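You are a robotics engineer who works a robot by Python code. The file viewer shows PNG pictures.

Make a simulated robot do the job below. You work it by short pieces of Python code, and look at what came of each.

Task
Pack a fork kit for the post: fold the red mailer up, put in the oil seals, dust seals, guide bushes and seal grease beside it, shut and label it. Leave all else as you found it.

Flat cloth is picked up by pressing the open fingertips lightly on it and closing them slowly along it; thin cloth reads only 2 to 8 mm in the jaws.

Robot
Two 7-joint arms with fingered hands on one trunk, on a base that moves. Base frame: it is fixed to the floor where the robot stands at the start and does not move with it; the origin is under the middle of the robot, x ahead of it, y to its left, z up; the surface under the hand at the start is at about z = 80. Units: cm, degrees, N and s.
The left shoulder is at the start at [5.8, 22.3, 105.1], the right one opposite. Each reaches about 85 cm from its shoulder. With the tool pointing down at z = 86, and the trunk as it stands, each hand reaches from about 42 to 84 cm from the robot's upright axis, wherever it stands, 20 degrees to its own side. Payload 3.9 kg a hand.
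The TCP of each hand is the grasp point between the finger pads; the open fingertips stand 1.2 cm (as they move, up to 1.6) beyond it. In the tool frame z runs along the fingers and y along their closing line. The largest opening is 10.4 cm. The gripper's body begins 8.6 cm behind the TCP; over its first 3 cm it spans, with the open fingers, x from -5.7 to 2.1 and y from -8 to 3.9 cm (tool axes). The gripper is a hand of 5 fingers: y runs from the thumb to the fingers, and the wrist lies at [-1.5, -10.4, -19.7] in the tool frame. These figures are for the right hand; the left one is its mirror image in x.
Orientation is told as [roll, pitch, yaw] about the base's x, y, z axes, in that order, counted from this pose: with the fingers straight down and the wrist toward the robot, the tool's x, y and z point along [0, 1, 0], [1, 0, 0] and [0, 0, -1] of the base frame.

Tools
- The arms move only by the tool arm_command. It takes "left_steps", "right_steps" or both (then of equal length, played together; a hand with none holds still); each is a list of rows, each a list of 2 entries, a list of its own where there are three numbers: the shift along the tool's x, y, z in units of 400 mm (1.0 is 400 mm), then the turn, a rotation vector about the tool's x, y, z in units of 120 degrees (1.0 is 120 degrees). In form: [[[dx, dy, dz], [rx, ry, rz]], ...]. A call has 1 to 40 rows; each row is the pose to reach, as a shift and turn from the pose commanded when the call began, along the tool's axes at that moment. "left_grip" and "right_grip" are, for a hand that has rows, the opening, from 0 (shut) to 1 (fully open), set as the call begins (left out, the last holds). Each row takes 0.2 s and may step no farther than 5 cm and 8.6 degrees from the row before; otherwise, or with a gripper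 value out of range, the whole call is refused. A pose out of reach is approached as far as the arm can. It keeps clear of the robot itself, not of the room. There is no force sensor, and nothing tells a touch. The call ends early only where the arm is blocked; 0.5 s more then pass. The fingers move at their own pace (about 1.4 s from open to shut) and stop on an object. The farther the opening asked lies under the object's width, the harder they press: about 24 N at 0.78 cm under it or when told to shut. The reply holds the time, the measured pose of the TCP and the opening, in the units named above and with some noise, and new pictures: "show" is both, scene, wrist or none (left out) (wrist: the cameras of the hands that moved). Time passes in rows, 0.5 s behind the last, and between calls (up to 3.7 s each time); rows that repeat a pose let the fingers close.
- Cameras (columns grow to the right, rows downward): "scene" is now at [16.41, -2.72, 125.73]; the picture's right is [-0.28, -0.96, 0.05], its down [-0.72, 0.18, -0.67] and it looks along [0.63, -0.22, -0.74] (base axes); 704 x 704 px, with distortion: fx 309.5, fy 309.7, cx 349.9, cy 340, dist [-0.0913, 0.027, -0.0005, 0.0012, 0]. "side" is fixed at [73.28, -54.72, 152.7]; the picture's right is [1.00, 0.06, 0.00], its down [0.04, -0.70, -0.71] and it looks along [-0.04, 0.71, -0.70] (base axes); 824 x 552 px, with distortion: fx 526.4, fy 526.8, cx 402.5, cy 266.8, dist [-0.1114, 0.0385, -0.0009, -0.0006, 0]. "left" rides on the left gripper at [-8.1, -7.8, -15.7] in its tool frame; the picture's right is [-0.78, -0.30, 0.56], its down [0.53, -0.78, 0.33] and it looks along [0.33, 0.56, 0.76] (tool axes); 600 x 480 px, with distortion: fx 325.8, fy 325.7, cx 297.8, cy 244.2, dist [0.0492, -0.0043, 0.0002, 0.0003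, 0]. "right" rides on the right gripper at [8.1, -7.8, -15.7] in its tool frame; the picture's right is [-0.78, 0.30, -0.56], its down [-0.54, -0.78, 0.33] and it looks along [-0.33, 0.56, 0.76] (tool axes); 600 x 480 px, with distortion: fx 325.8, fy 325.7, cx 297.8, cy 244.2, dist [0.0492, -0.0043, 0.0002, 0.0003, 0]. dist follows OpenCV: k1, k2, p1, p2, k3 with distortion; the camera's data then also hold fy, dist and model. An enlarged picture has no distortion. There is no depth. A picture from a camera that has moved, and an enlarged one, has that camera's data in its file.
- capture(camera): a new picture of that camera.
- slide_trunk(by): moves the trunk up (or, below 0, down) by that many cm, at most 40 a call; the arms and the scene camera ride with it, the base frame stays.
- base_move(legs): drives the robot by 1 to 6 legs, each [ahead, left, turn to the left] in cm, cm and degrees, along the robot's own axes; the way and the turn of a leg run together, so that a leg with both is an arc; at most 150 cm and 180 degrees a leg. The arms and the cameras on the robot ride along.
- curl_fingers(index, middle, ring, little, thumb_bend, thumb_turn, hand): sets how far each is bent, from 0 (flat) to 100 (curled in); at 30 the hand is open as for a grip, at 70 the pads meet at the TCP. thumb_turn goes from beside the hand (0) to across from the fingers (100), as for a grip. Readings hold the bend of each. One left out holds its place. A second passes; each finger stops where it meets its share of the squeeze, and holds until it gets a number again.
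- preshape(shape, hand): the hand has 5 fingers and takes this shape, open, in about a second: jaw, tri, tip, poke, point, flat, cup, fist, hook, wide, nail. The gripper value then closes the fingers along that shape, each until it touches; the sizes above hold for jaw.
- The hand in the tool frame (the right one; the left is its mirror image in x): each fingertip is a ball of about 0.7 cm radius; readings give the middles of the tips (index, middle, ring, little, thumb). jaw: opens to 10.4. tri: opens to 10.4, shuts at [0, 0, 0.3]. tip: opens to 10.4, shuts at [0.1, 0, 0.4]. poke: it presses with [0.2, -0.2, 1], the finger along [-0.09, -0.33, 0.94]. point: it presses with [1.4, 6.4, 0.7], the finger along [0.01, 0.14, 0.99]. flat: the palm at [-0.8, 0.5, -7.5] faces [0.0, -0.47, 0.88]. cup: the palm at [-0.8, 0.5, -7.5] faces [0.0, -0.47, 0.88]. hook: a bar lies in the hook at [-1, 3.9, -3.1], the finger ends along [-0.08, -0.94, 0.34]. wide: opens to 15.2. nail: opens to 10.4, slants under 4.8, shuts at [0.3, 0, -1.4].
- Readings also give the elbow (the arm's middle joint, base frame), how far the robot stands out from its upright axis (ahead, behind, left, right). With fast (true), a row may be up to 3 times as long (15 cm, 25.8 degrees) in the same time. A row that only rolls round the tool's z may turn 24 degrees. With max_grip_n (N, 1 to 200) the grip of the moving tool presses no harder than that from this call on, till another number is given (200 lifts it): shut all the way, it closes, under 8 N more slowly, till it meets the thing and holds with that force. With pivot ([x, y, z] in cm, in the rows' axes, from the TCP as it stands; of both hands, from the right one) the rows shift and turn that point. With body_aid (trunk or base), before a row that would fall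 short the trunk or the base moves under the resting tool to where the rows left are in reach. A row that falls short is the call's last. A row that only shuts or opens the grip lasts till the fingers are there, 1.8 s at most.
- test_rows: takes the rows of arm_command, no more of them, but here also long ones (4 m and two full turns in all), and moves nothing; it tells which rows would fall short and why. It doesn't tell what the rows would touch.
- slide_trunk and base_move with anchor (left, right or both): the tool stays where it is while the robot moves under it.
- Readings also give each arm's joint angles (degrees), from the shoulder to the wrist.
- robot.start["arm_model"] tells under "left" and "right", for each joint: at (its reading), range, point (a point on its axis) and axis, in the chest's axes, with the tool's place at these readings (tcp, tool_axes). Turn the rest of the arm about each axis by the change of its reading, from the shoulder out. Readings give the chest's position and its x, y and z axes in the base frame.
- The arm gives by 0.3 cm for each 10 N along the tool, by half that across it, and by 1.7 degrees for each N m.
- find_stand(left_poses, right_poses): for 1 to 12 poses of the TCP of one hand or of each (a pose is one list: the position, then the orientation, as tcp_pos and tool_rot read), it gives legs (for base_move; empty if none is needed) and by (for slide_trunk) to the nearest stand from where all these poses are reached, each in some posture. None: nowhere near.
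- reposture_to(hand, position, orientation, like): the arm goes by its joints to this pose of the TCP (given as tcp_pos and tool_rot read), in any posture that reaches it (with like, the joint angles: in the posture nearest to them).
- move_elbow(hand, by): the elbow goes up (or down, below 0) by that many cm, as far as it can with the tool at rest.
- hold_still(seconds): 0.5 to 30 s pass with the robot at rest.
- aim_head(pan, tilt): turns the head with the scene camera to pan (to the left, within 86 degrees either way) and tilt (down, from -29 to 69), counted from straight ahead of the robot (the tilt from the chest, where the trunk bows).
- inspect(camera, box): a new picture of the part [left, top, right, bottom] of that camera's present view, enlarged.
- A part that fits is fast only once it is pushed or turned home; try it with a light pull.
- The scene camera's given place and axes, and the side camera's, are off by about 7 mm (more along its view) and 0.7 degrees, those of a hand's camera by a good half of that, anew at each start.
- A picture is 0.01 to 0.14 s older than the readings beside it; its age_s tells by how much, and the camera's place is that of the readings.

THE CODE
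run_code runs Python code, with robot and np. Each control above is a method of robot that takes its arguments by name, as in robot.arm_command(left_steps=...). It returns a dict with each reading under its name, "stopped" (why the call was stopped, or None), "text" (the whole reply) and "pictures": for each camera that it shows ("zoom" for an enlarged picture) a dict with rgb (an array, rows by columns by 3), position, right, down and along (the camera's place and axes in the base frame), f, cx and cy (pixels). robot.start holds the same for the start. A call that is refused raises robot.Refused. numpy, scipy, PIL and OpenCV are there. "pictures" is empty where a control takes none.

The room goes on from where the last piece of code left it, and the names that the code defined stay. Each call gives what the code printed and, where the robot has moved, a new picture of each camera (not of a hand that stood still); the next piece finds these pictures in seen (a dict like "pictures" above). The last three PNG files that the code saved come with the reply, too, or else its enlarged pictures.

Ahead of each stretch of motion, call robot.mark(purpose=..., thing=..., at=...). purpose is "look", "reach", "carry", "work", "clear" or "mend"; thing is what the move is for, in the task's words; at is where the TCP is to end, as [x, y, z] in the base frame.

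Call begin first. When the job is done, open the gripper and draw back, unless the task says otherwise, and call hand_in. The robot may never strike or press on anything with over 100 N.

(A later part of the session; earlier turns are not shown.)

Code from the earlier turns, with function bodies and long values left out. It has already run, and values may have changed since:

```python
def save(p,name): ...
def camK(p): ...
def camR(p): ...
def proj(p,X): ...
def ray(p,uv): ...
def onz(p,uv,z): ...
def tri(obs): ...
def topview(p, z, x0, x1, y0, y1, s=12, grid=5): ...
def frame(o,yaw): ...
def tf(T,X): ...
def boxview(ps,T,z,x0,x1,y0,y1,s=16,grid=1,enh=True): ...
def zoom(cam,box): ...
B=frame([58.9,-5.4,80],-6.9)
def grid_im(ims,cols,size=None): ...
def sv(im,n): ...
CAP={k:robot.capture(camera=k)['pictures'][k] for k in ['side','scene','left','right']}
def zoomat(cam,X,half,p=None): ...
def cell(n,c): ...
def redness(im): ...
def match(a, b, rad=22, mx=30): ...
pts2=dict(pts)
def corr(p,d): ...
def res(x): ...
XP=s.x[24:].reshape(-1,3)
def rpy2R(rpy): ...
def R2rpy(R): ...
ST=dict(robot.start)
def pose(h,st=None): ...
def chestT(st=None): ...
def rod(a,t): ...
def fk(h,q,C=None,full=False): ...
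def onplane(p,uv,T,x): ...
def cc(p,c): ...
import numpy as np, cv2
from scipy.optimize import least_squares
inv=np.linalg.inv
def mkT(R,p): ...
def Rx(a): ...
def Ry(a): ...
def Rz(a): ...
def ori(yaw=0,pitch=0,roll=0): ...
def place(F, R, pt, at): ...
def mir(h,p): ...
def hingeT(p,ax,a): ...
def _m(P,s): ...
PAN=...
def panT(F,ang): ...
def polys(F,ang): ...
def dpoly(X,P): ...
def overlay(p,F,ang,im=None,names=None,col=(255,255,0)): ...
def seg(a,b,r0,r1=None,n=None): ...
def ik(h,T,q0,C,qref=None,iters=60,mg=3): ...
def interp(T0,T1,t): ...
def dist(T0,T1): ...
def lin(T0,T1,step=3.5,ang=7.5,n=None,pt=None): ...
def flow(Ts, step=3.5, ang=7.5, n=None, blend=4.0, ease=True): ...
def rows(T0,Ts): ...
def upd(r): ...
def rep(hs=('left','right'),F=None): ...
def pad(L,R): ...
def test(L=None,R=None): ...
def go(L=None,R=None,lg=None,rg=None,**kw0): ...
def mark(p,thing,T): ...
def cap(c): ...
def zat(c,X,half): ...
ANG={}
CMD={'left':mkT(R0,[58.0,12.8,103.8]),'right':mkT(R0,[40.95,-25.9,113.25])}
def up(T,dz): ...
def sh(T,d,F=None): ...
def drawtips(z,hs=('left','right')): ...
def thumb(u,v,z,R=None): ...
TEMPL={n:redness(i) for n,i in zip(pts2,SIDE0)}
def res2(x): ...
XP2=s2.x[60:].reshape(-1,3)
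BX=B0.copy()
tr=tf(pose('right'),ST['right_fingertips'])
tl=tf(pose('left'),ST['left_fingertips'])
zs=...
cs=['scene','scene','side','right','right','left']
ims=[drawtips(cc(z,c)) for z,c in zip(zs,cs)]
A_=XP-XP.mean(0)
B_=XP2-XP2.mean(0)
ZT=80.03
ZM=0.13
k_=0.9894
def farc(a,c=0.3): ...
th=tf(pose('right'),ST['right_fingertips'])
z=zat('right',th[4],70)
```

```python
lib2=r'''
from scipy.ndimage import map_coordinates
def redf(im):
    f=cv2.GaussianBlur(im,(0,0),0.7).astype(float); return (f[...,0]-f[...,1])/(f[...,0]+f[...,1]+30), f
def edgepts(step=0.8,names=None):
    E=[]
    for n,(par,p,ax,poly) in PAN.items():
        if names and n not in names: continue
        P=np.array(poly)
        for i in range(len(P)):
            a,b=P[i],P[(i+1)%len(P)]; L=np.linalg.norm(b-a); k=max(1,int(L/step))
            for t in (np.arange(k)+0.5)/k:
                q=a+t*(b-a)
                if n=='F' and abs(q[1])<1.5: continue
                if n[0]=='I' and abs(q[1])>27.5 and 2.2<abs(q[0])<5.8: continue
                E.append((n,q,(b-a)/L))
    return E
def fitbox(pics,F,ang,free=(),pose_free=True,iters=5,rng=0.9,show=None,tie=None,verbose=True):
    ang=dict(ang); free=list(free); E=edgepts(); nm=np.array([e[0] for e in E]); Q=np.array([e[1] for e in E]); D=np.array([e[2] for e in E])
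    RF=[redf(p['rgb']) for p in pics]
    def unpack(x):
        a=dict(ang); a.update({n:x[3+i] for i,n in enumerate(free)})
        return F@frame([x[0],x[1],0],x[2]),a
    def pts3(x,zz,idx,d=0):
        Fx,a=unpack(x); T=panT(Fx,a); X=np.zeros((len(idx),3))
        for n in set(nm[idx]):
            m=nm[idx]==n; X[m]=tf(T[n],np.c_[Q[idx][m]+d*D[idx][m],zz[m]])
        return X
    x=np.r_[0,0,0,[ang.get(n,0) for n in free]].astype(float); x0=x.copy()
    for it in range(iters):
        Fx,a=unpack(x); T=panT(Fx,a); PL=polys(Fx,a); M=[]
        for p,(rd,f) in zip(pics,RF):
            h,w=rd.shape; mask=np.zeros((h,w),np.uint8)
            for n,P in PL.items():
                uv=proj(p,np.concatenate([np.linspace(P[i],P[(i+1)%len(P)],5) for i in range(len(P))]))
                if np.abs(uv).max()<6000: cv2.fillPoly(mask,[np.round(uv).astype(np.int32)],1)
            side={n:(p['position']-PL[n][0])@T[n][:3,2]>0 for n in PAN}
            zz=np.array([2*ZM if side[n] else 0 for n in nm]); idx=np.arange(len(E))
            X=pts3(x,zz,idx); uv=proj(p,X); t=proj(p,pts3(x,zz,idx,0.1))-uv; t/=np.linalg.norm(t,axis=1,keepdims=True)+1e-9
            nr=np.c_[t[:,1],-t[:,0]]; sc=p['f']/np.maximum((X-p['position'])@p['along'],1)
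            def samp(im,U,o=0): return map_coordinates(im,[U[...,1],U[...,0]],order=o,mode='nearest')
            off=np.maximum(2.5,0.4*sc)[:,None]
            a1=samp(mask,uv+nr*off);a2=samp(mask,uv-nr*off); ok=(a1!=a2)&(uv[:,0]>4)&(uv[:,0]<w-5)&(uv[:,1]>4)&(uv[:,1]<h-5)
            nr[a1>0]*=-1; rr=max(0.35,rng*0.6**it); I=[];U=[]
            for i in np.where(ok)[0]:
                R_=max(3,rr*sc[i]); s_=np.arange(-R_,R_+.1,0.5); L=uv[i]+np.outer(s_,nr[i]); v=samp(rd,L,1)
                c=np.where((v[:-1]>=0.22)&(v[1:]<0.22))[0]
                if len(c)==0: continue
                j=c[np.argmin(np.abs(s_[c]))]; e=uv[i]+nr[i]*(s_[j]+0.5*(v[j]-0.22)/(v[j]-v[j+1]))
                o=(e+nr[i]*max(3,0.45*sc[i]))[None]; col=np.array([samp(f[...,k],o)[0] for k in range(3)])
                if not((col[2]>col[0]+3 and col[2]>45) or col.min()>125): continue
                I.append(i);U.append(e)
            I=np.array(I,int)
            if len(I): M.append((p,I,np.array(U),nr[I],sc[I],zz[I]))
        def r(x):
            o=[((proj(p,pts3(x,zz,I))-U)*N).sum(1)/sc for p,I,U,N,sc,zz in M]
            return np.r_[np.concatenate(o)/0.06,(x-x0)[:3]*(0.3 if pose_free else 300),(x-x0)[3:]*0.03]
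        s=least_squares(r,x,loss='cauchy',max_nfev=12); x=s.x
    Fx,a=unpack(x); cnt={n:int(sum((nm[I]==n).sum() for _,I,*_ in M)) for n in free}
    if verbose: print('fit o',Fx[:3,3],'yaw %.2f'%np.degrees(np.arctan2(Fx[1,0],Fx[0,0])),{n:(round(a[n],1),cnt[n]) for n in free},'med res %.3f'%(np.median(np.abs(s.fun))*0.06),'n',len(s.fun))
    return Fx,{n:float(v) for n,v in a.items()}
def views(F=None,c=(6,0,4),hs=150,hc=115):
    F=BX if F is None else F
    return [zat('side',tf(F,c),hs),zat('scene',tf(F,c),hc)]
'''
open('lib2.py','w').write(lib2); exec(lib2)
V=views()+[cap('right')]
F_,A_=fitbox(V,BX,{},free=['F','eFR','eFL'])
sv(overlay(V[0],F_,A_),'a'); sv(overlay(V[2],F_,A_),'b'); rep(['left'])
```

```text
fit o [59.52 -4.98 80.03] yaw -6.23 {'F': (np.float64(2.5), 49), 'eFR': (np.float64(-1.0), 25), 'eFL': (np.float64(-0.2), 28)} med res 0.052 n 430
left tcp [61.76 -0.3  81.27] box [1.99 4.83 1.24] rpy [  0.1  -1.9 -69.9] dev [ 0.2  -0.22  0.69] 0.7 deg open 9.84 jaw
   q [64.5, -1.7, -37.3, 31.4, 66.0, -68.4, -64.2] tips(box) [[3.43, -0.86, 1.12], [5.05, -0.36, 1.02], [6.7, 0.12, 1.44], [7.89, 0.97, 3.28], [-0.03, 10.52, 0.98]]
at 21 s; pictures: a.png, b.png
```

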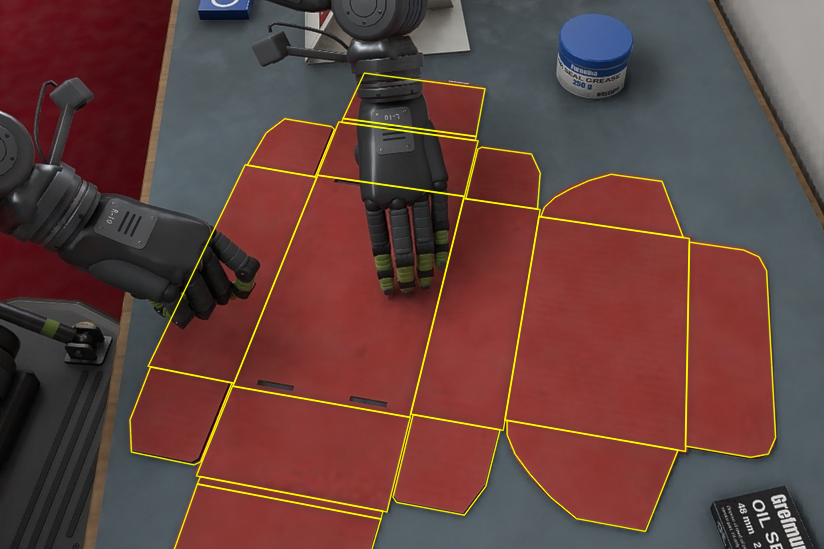

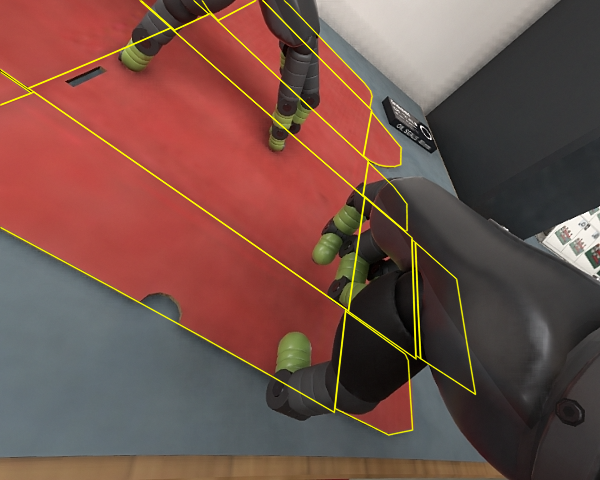

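```python
BX=F_; ANG=A_
a=zat('right',tf(BX,[-15.3,0,0.3]),60); b=zat('scene',tf(BX,[-15,12,0.3]),25); c=zat('side',tf(BX,[-12,-19,0.3]),45)
sv(grid_im([a['rgb'],overlay(a,BX,{'F':0})],2),'a'); sv(b['rgb'],'b'); sv(c['rgb'],'c')
fitbox(views(hs=120,hc=80),BX,{},free=['F','K','SR','SL']);
```

```text
fit o [59.49 -4.98 80.03] yaw -6.27 {'F': (np.float64(1.6), 16), 'K': (np.float64(0.3), 0), 'SR': (np.float64(0.8), 2), 'SL': (np.float64(0.4), 3)} med res 0.033 n 233
at 21 s; pictures: a.png, b.png, c.png
```

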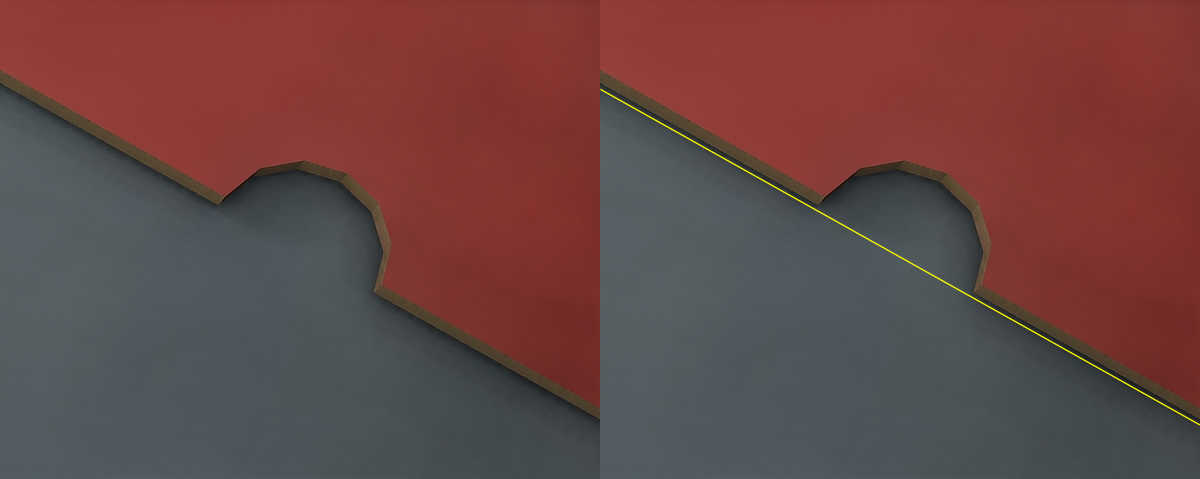

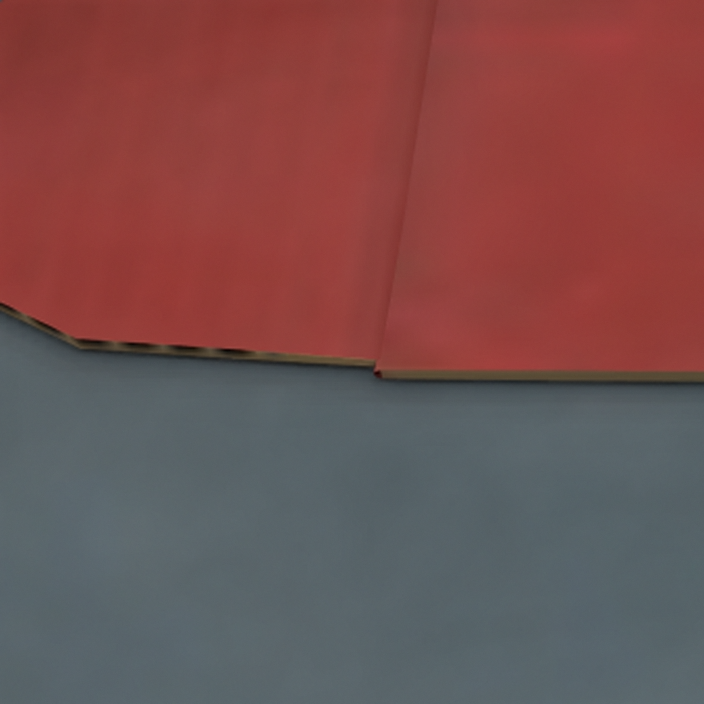

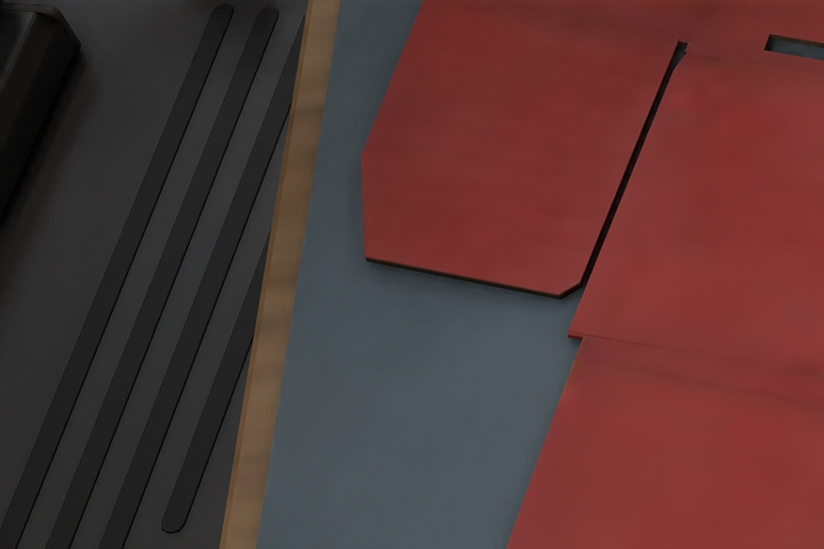

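```python
TBL=frame([39.0,-7,ZT],10.9)
zs=zat('side',tf(TBL,[0,0,0]),150); zc=zat('scene',tf(TBL,[0,0,0]),130); zr=cap('right')
sv(grid_im([boxview([z],TBL,0,-4,4,-30,30,s=18,enh=False) for z in (zs,zc,zr)],1),'a')
sd=cap('side'); sc=cap('scene')
z1=zat('scene',[66,-36,81],22); z2=zat('left',[66,-36,81],30)
sv(grid_im([z1['rgb'],z2['rgb']],2),'b')
print('card base',onz(sd,[(306,246),(399,238.5)],ZT+0.2))
```

```text
card base [[48.53 24.51 80.23]
 [67.32 28.29 80.23]]
at 21 s; pictures: a.png, b.png
```

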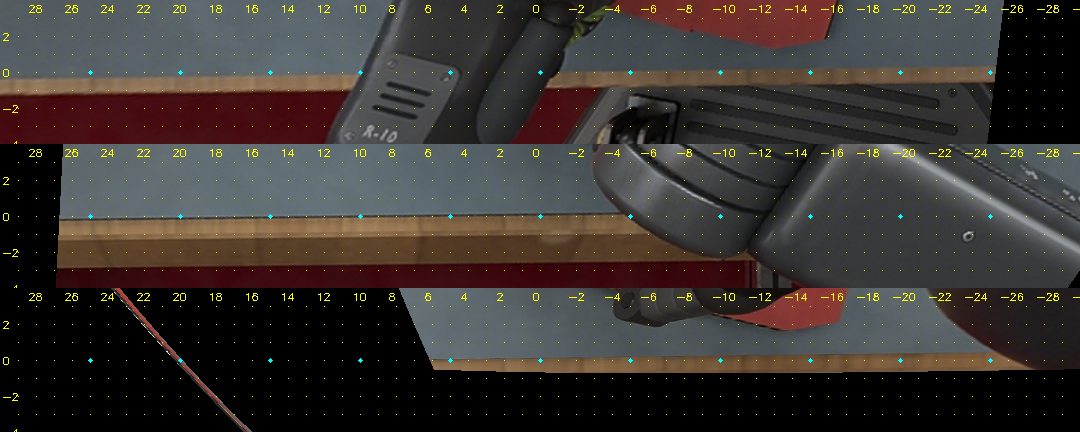

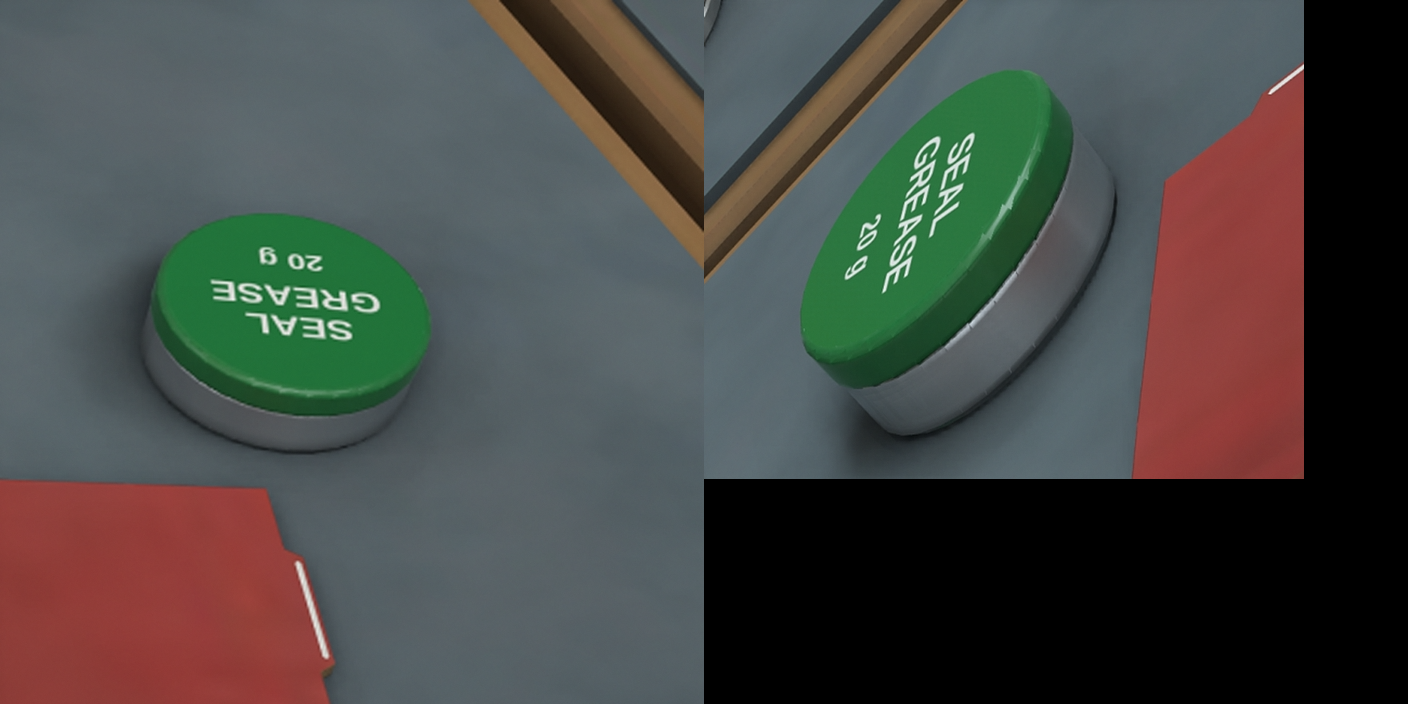

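```python
TBL=frame([39.05,-7,ZT],11.5)
TIN,e_=tri([(z1,(293,303)),(z2,(229,216))]); print('tin top',TIN,e_)
BF=TBL@frame([1.5,0,0],0)
mid=frame([52,-7.5,ZT],-1)
path=flow([BX,mid,BF],step=2.0,ang=2.5,blend=5)
card=np.linspace([48.5,24.5,ZT],[67.3,28.3,ZT],20); card=np.r_[card,np.linspace([48.5,24.5,ZT],[40.4,66,ZT],30)]
print([ (round(min(dpoly(card,P).min() for P in polys(F,{}).values()),1), round(min(dpoly(np.array([[TIN[0],TIN[1],ZT]]),P).min() for P in polys(F,{}).values())-2.5,1)) for F in path])
Lh=CMD['left'].copy(); Lh[:2,3]=pose('left')[:2,3]; Lh[2,3]+=0.28
G=inv(BX)@Lh
L=[CMD['left']]*2+[Lh]+[F@G for F in path]
Rw=mkT(ori(20,-10),[38,-27,91])
R=flow([CMD['right'],mkT(ori(8,-10),[42,-19,88]),Rw],n=9)
test(L,R)
```

```text
tin top [ 66.97 -34.91  81.55] [0.033549130330168576, 0.03354913033017342]
[(np.float64(2.4), np.float64(1.8)), (np.float64(2.7), np.float64(2.9)), (np.float64(2.9), np.float64(4.1)), (np.float64(3.4), np.float64(5.2)), (np.float64(3.7), np.float64(6.3)), (np.float64(3.8), np.float64(7.3)), (np.float64(3.5), np.float64(8.2)), (np.float64(3.0), np.float64(9.2)), (np.float64(3.6), np.float64(10.2)), (np.float64(5.9), np.float64(11.2)), (np.float64(7.1), np.float64(11.6))]
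every row is in reach
left fingertips at the last pose, as now bent (base frame): [[43.7, -7.0, 80.7], [45.2, -6.2, 80.6], [46.8, -5.4, 81.0], [47.9, -4.3, 82.8], [38.2, 3.5, 80.6]]
right fingertips at the last pose, as now bent (base frame): [[40.5, -26.1, 92.8], [37.1, -28.3, 95.5], [37.2, -30.0, 96.3], [37.4, -31.1, 96.9], [34.9, -28.1, 91.9]]
at 21 s; pictures: scene, side
```

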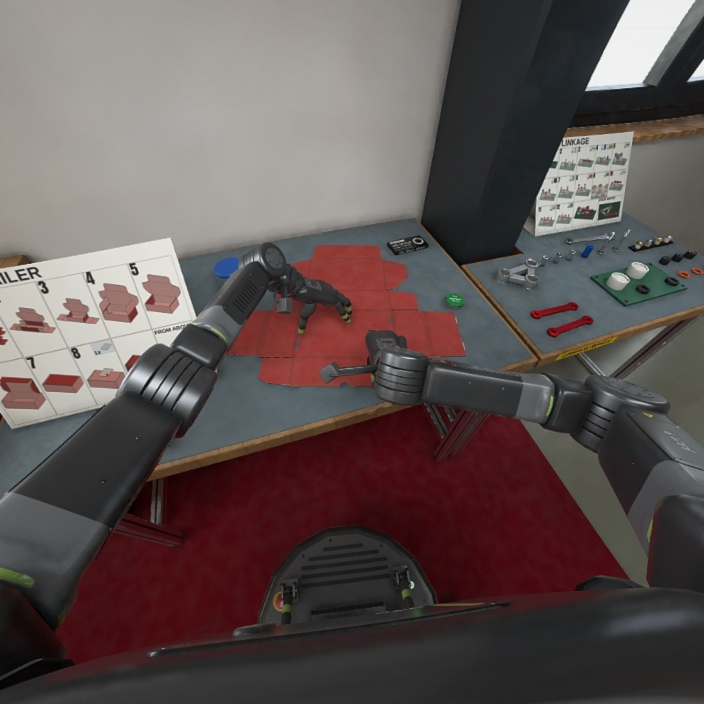

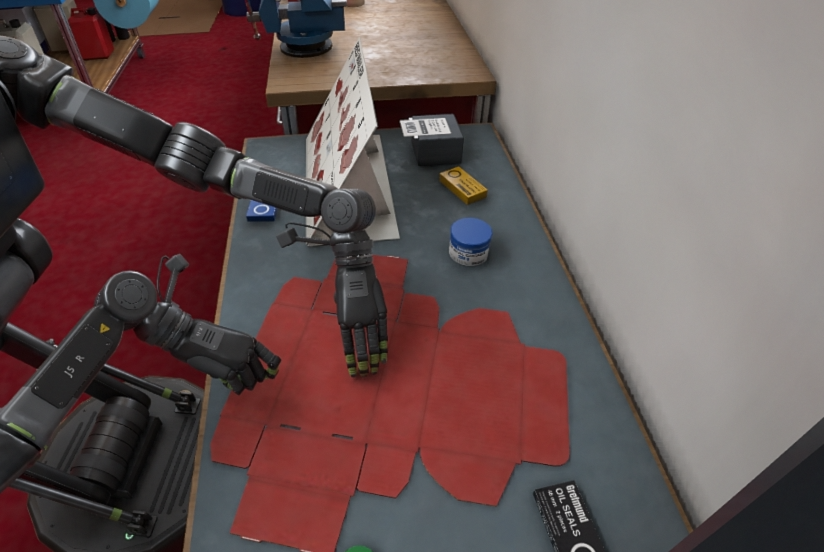

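```python
mark('carry','red mailer',L[-1])
go(L,R)
BX=BF; rep()
V=views(hs=170,hc=150)
F_,A_=fitbox(V,BF,{},free=['F'],rng=2.5,iters=6)
sv(overlay(V[0],F_,A_),'a'); print(inv(TBL)@F_)
```

```text
left tcp [41.47 -1.86 81.22] box [1.9  4.55 1.19] rpy [  0.5  -2.1 -70.7] dev [ 0.18 -0.34  0.36] 1.0 deg open 9.73 jaw
   q [34.5, 19.9, -49.5, 106.7, 40.5, -71.4, -2.7] tips(box) [[3.25, -1.16, 1.09], [5.05, -0.77, 1.06], [6.54, -0.23, 1.43], [7.72, 0.61, 3.28], [-0.05, 10.27, 0.91]]
right tcp [ 37.88 -26.99  90.85] box [ -6.63 -19.36  10.82] rpy [  0.1 -10.2   8.5] dev [-0.12  0.03 -0.15] 0.2 deg open 4.44 nail
   q [52.6, 86.5, -70.2, 136.7, 38.3, -41.3, 50.7] tips(box) [[-3.95, -18.77, 12.71], [-7.72, -20.47, 15.43], [-7.94, -22.12, 16.15], [-7.99, -23.31, 16.84], [-9.83, -19.71, 11.76]]
fit o [41.47 -6.29 80.03] yaw 14.81 {'F': (np.float64(0.0), 0)} med res 0.082 n 26
[[ 1.   -0.06  0.    2.51]
 [ 0.06  1.    0.    0.21]
 [ 0.    0.    1.    0.  ]
 [ 0.    0.    0.    1.  ]]
at 25 s; pictures: scene, right, left, side, a.png
```

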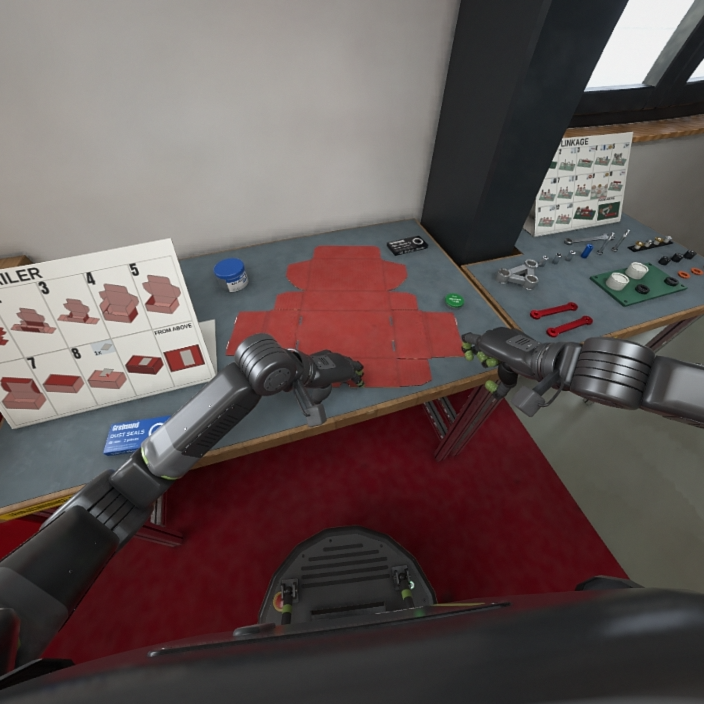

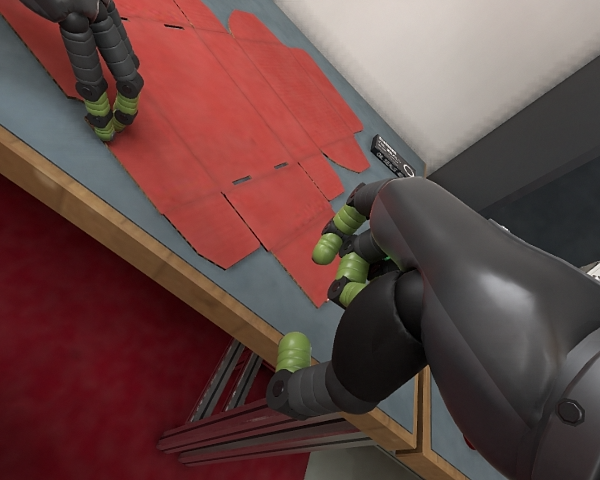

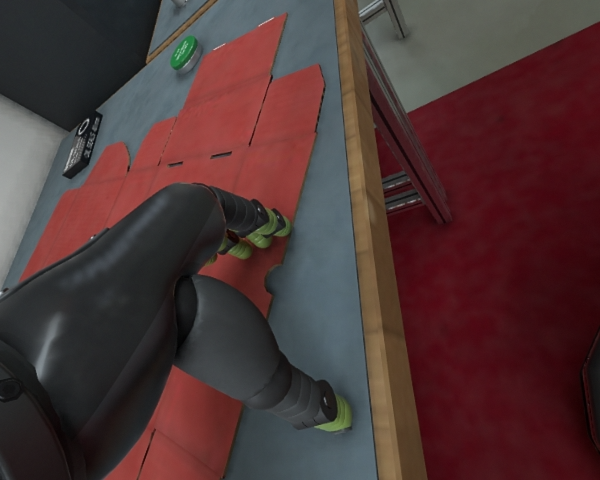

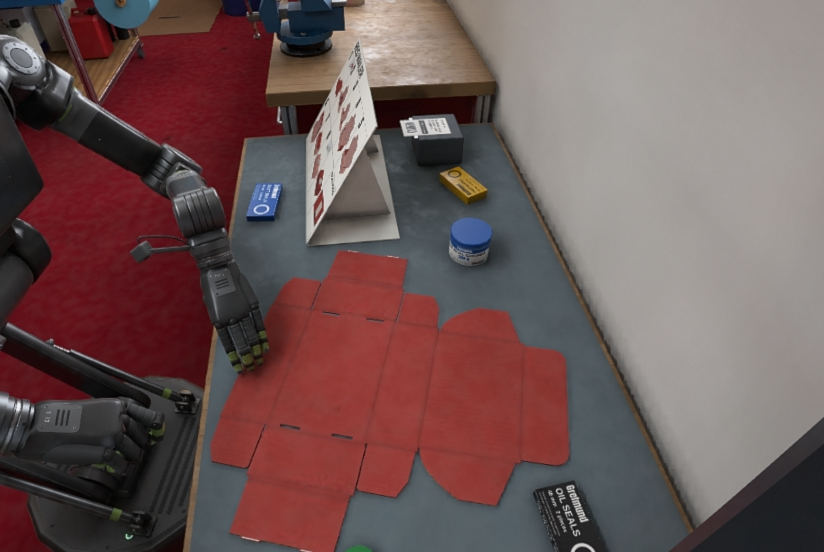

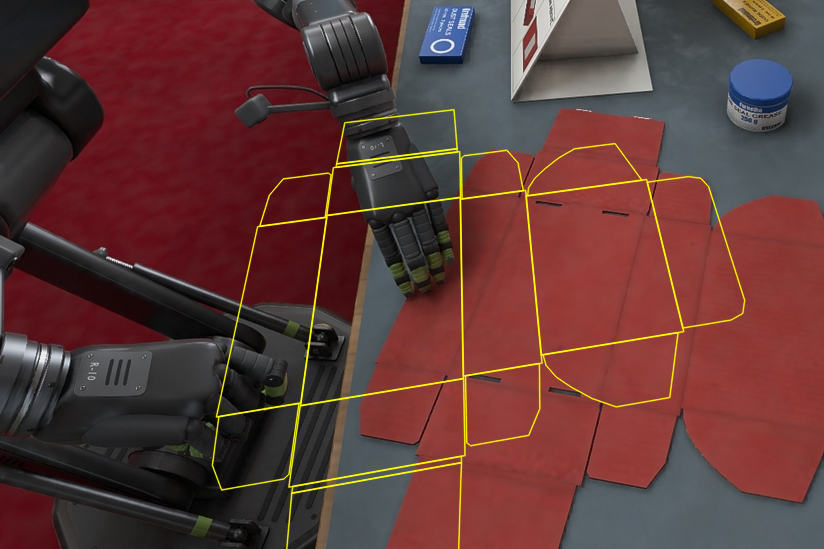

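```python
BX=frame([59.49,-4.98,ZT],-6.27)
BX,A_=fitbox(views(),BX,{},free=['F']); ANG={}
IL=np.array([-0.61,5.83,0.31]); IR=np.array([0.0,5.77,0.19])
def hookL(F,du=0,z=0.52,yaw=-8): return place(F,ori(yaw,10,0),IL,[8.35+du,20.15,z+0.12])
def hookR(F,du=0,z=0.52,yaw=8): return place(F,ori(yaw,10,0),IR,[8.35+du,-20.15,z])
l0=CMD['left']; 
L=flow([l0,up(l0,4),hookL(BX,0.7,5),hookL(BX,0.7,1.4)],n=14,blend=3)
R=flow([CMD['right'],hookR(BX,0.7,6),hookR(BX,0.7,1.4)],n=14,blend=3)
path=flow([BX,frame([52,-7.0,ZT],0.5),BF],step=2.0,ang=2.5,blend=5)
print(tf(inv(BX)@hookL(BX),[[-0.61,5.83,0.31],[1.13,5.85,0.47],[2.8,6.05,0.01],[4.21,5.72,-1.84],[-0.1,-5.91,0.17]]))
test(L+[hookL(F) for F in path],R+[hookR(F) for F in path]);
```

```text
fit o [59.46 -4.97 80.03] yaw -6.22 {'F': (np.float64(1.0), 28)} med res 0.041 n 389
[[ 8.35 20.15  0.64]
 [ 8.58 21.87  0.48]
 [ 9.09 23.49  0.9 ]
 [ 9.28 24.89  2.78]
 [-3.   22.26  2.82]]
every row is in reach
left fingertips at the last pose, as now bent (base frame): [[44.7, 14.6, 80.7], [44.7, 16.3, 80.5], [44.7, 18.0, 80.9], [44.7, 19.5, 82.8], [33.1, 14.5, 82.9]]
right fingertips at the last pose, as now bent (base frame): [[50.3, -25.6, 82.5], [48.0, -27.5, 86.4], [48.4, -29.0, 87.3], [48.8, -30.0, 87.9], [44.8, -27.6, 83.7]]
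at 28 s; pictures: scene, side, 401_zoom.png, 403_zoom.png
```

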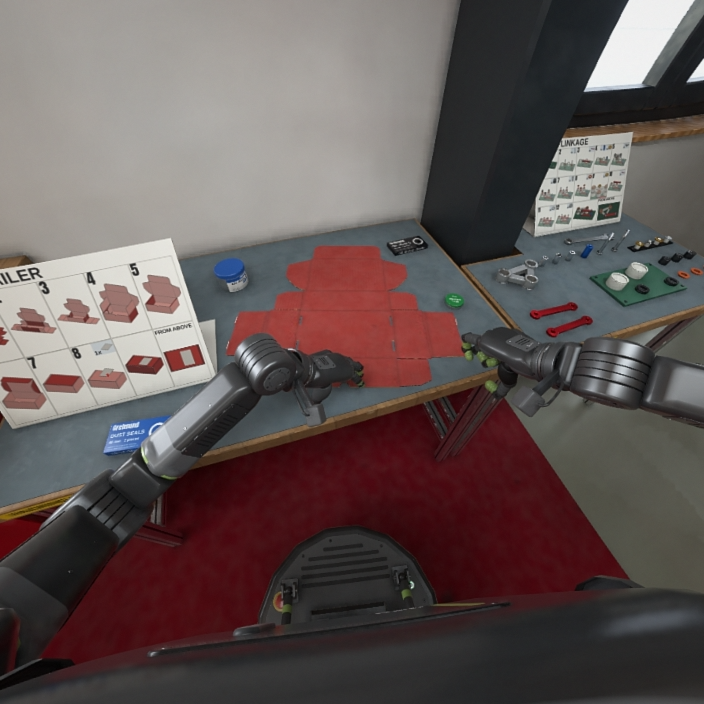

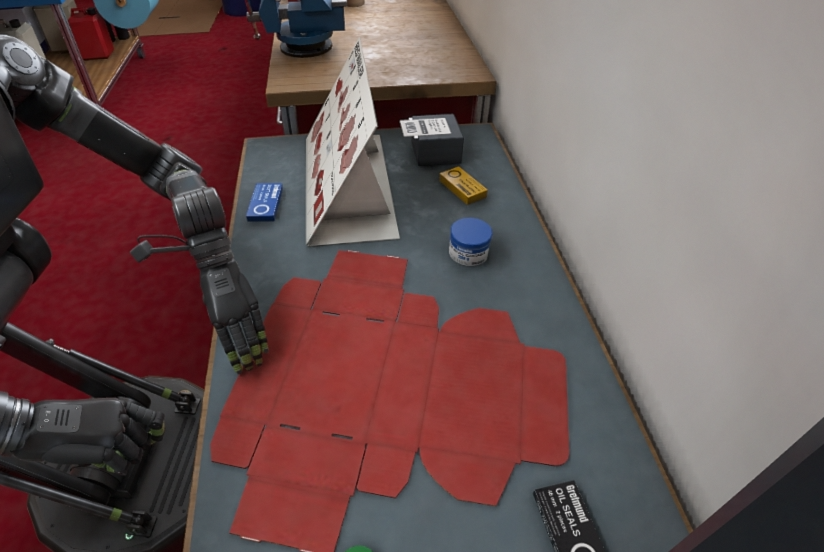

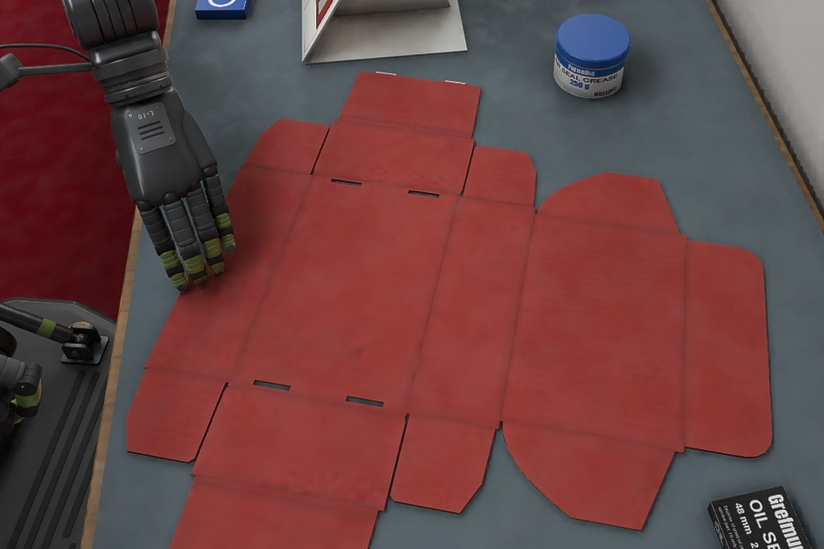

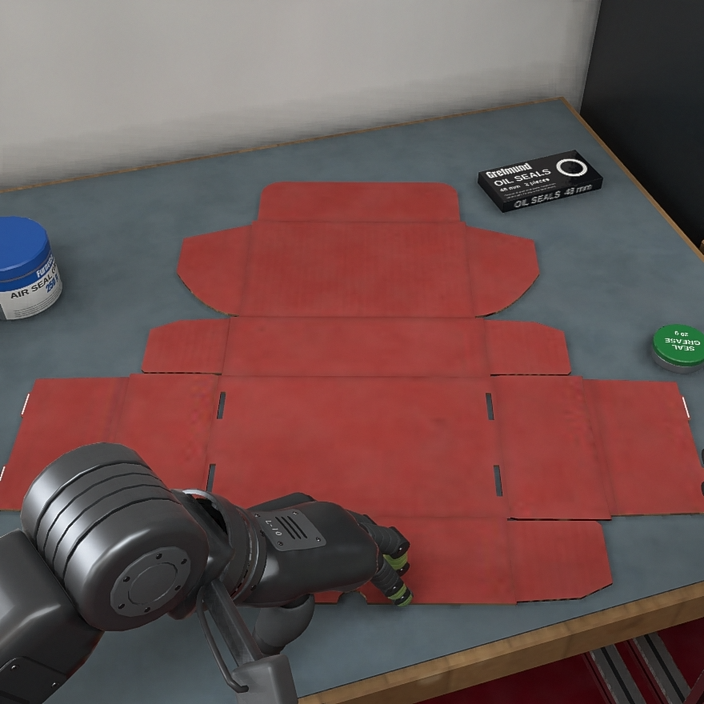

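```python
def hookL(F,du=0,z=0.52): return place(F,ori(-13,10,5),IL,[7.95+du,20.5,z])
def hookR(F,du=0,z=0.52): return place(F,ori(8,10,0),IR,[7.95+du,-20.5,z])
print(tf(inv(BX)@hookL(BX),[[-0.61,5.83,0.31],[1.13,5.85,0.47],[2.8,6.05,0.01],[4.21,5.72,-1.84],[-0.1,-5.91,0.17]]))
L=flow([l0,up(l0,4),hookL(BX,1,4.5),hookL(BX,1,0.5)],n=15,blend=3)
R=flow([CMD['right'],hookR(BX,1,5),hookR(BX,1,0.5)],n=15,blend=3)
mark('mend','red mailer',L[-1])
go(L,R,rg=1.0); rep()
tl=tf(pose('left'),ST['left_fingertips']); tr=tf(pose('right'),ST['right_fingertips'])
sv(grid_im([zat('left',tl[0],60)['rgb'],zat('right',tr[0],60)['rgb']],2),'a')
```

```text
[[ 7.95 20.5   0.52]
 [ 8.36 22.2   0.51]
 [ 9.02 23.71  1.07]
 [ 9.32 24.92  3.06]
 [-3.17 23.58  2.74]]
left tcp [65.35 16.7  82.12] box [ 3.51 22.18  2.09] rpy [  4.8    9.7  -13.18] dev [-0.04 -0.16  0.22] 0.4 deg open 9.75 jaw
   q [59.7, 13.6, -40.5, 52.8, 35.3, -70.0, 0.6] tips(box) [[8.91, 20.31, 0.75], [9.38, 21.99, 0.82], [9.99, 23.53, 1.29], [10.28, 24.74, 3.28], [-2.29, 23.59, 3.05]]
right tcp [ 60.72 -26.48  81.85] box [  3.58 -21.25   1.82] rpy [0.2  9.8  8.12] dev [0.23 0.04 0.13] 0.3 deg open 9.65 nail
   q [67.2, 39.0, -72.3, 70.8, 57.3, -61.1, 32.0] tips(box) [[8.97, -20.45, 0.53], [4.13, -22.13, 6.58], [4.16, -23.74, 7.4], [4.35, -24.9, 8.13], [-2.18, -22.11, 2.65]]
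at 32 s; pictures: scene, right, left, side, a.png
```

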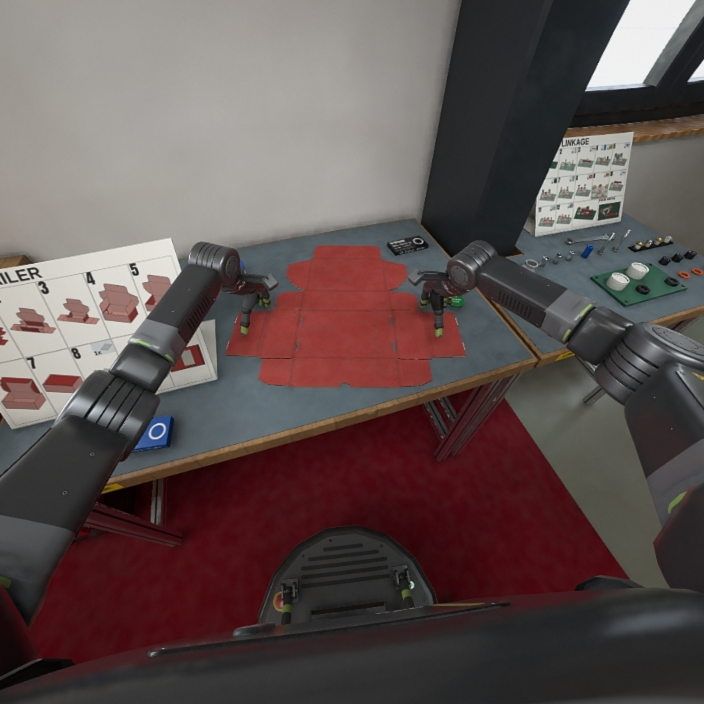

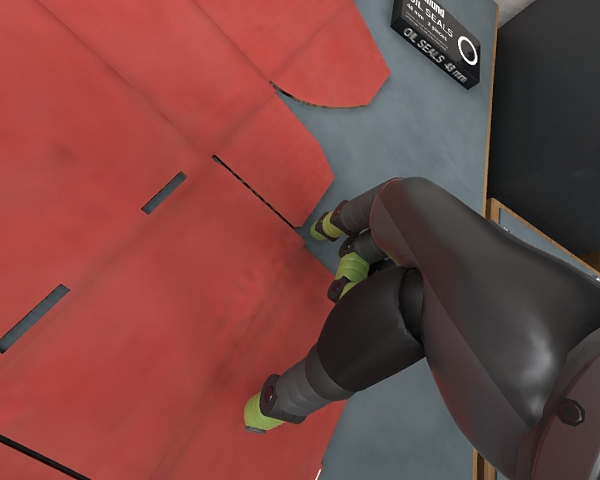

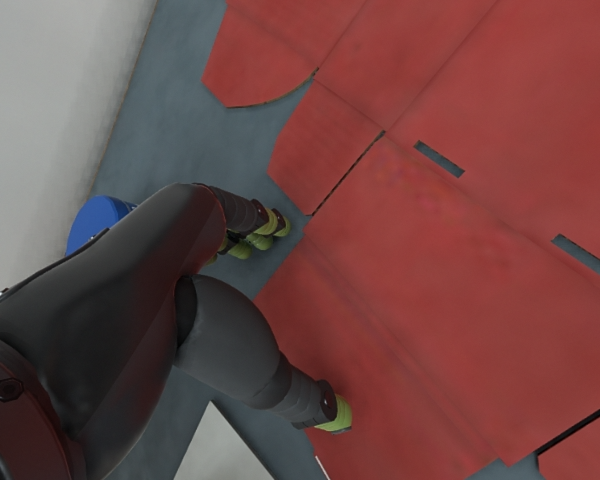

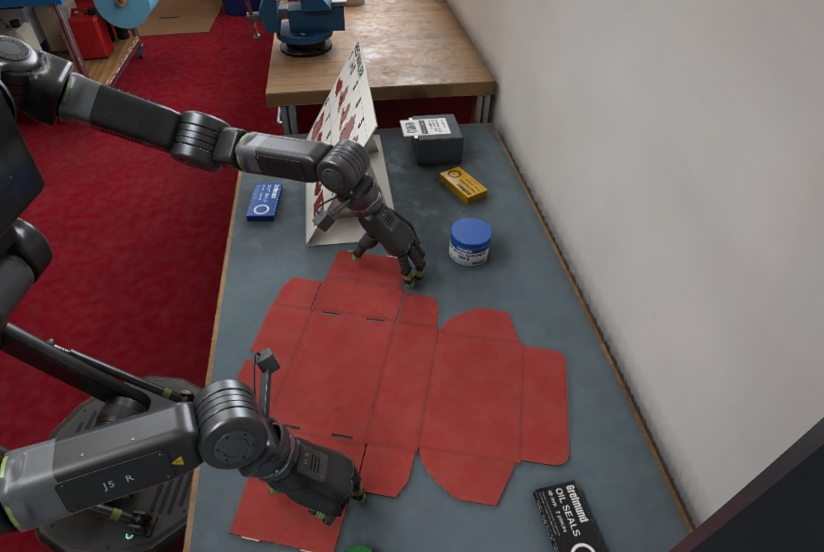

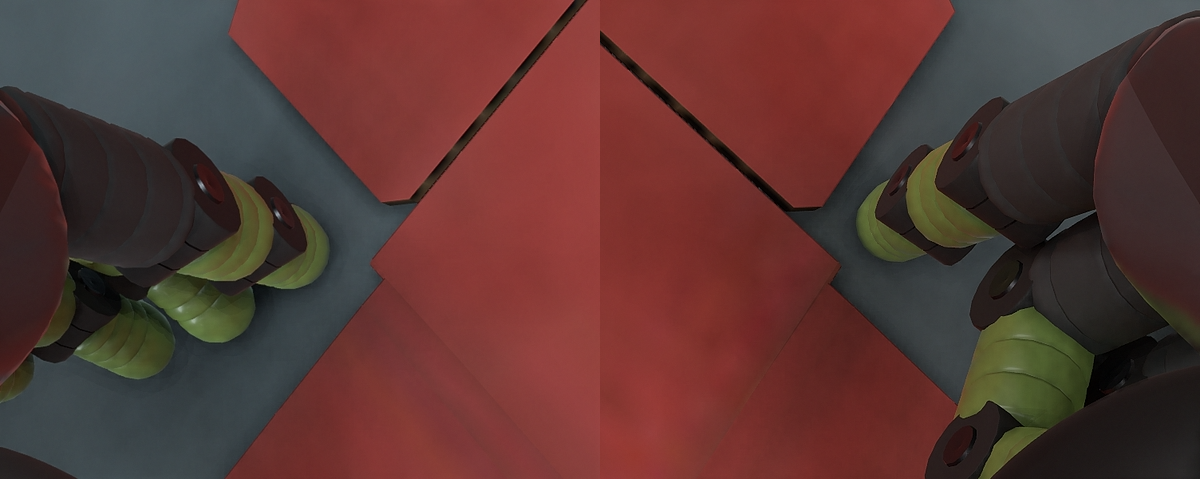

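```python
path=flow([BX,frame([52,-6.8,ZT],0.5),BF],step=2.0,ang=2.5,blend=5)
k=2
L=[hookL(BX,0.3,0.55)]+[hookL(F,0,0.55) for F in path[:k]]; R=[hookR(BX,0.3,0.4)]+[hookR(F,0,0.4) for F in path[:k]]
mark('carry','red mailer',hookL(BF))
go(L,R); BX=path[k-1]; rep(); print(BX[:3,3],np.degrees(np.arctan2(BX[1,0],BX[0,0])))
V=views(); F_,A_=fitbox(V,BX,{},rng=1.5); sv(overlay(V[0],F_,A_),'a')
```

```text
left tcp [60.52 16.25 82.13] box [ 2.65 22.15  2.1 ] rpy [  4.9    9.2  -13.04] dev [ 0.1  -0.19  0.18] 0.8 deg open 9.76 jaw
   q [51.5, 19.1, -40.2, 72.2, 31.8, -76.9, 11.1] tips(box) [[8.1, 20.24, 0.83], [8.67, 21.94, 0.79], [9.13, 23.51, 1.36], [9.4, 24.73, 3.35], [-3.16, 23.55, 3.01]]
right tcp [ 57.85 -27.05  81.72] box [  2.67 -21.23   1.69] rpy [0.2  9.2  7.96] dev [0.31 0.05 0.1 ] 0.8 deg open 9.92 nail
   q [64.7, 44.5, -71.9, 79.5, 56.6, -60.4, 33.0] tips(box) [[8.7, -20.31, 0.54], [3.16, -22.12, 6.45], [3.18, -23.73, 7.28], [3.36, -24.89, 8.0], [-3.1, -22.08, 2.46]]
[56.5  -5.69 80.03] -3.555688336968663
fit o [57.37 -5.31 80.03] yaw -4.38 {} med res 0.033 n 356
at 33 s; pictures: scene, right, left, side, a.png
```

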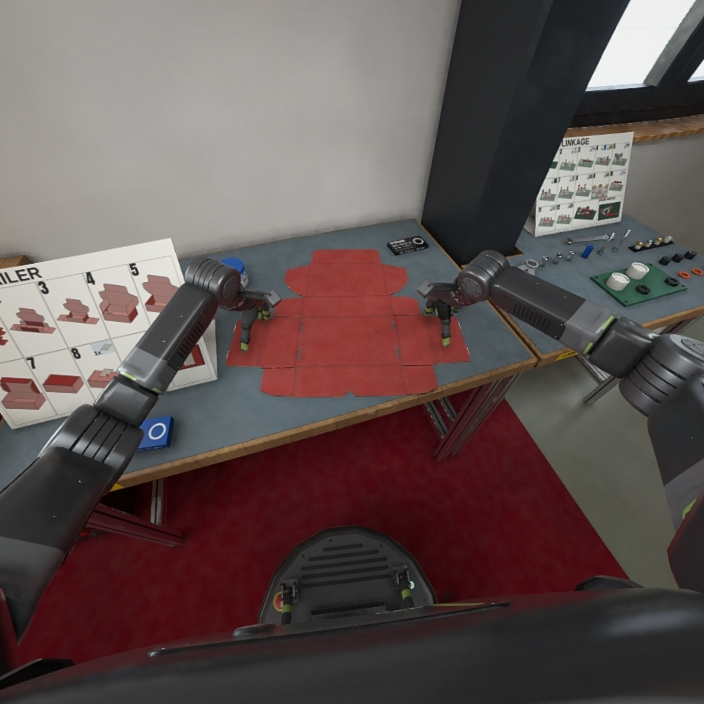

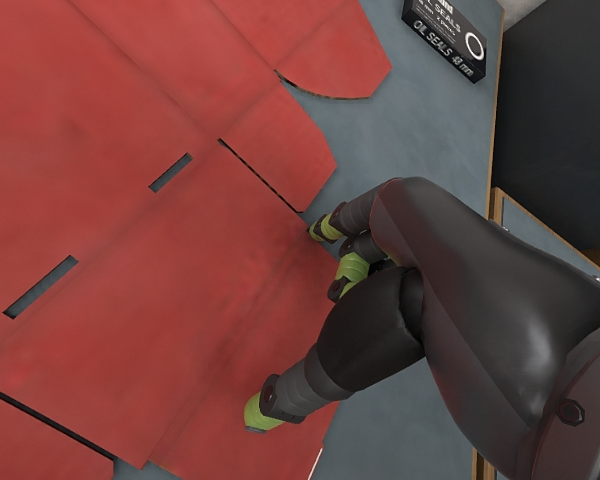

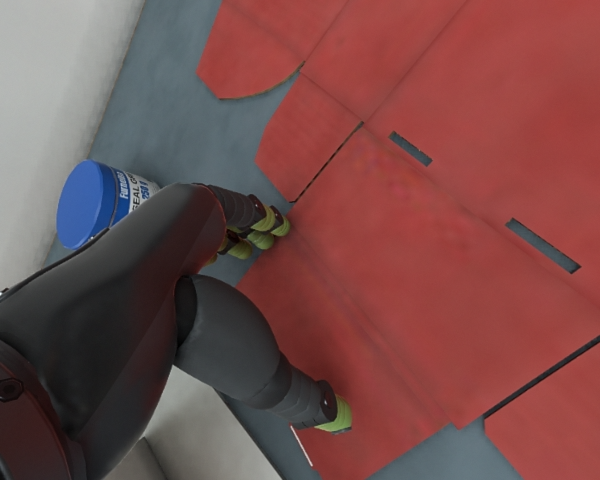

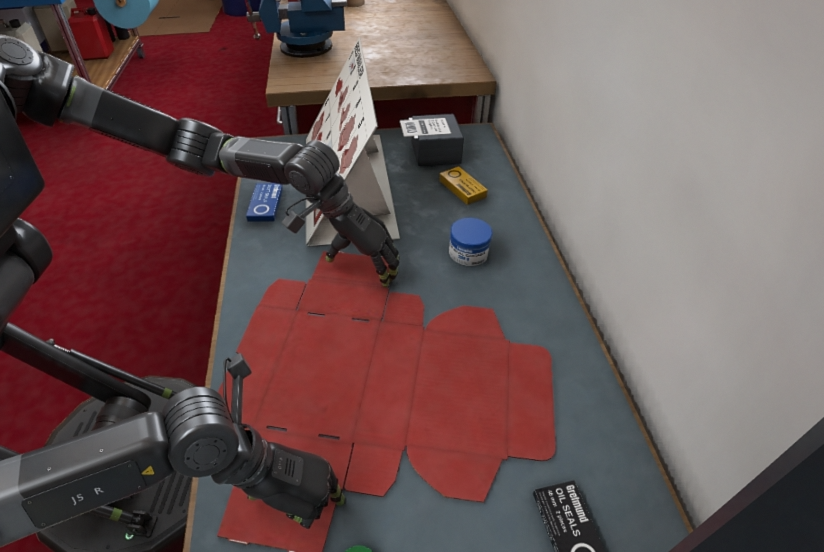

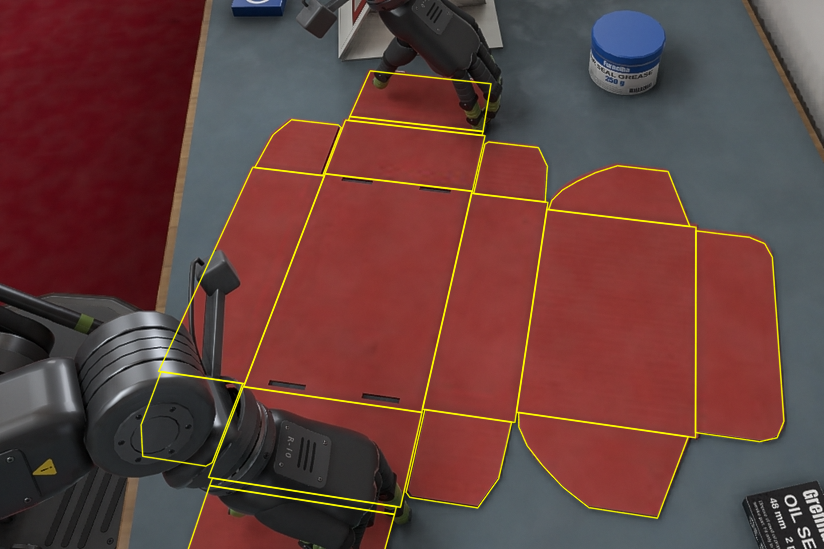

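```python
BX=F_; rep()
tl=tf(pose('left'),ST['left_fingertips']); tr=tf(pose('right'),ST['right_fingertips'])
a=zat('left',tl[0],45); b=zat('right',tr[0],45)
sv(grid_im([a['rgb'],b['rgb'],overlay(a,BX,{},drawtips(a)),overlay(b,BX,{},drawtips(b))],2),'a')
sv(zat('side',tl[0],18)['rgb'],'b')
```

```text
left tcp [60.52 16.25 82.13] box [ 1.5  21.74  2.1 ] rpy [  4.9    9.2  -12.22] dev [ 0.1  -0.19  0.18] 0.8 deg open 9.76 jaw
   q [51.5, 19.1, -40.2, 72.2, 31.8, -76.9, 11.1] tips(box) [[6.98, 19.9, 0.83], [7.53, 21.61, 0.79], [7.96, 23.19, 1.36], [8.22, 24.41, 3.35], [-4.32, 23.05, 3.01]]
right tcp [ 57.85 -27.05  81.72] box [  2.14 -21.64   1.69] rpy [0.2  9.2  8.78] dev [0.31 0.06 0.1 ] 0.8 deg open 9.92 nail
   q [64.7, 44.5, -71.9, 79.5, 56.6, -60.4, 33.0] tips(box) [[8.16, -20.63, 0.54], [2.65, -22.52, 6.45], [2.69, -24.14, 7.28], [2.89, -25.29, 8.0], [-3.62, -22.57, 2.46]]
at 37 s; pictures: a.png, b.png
```

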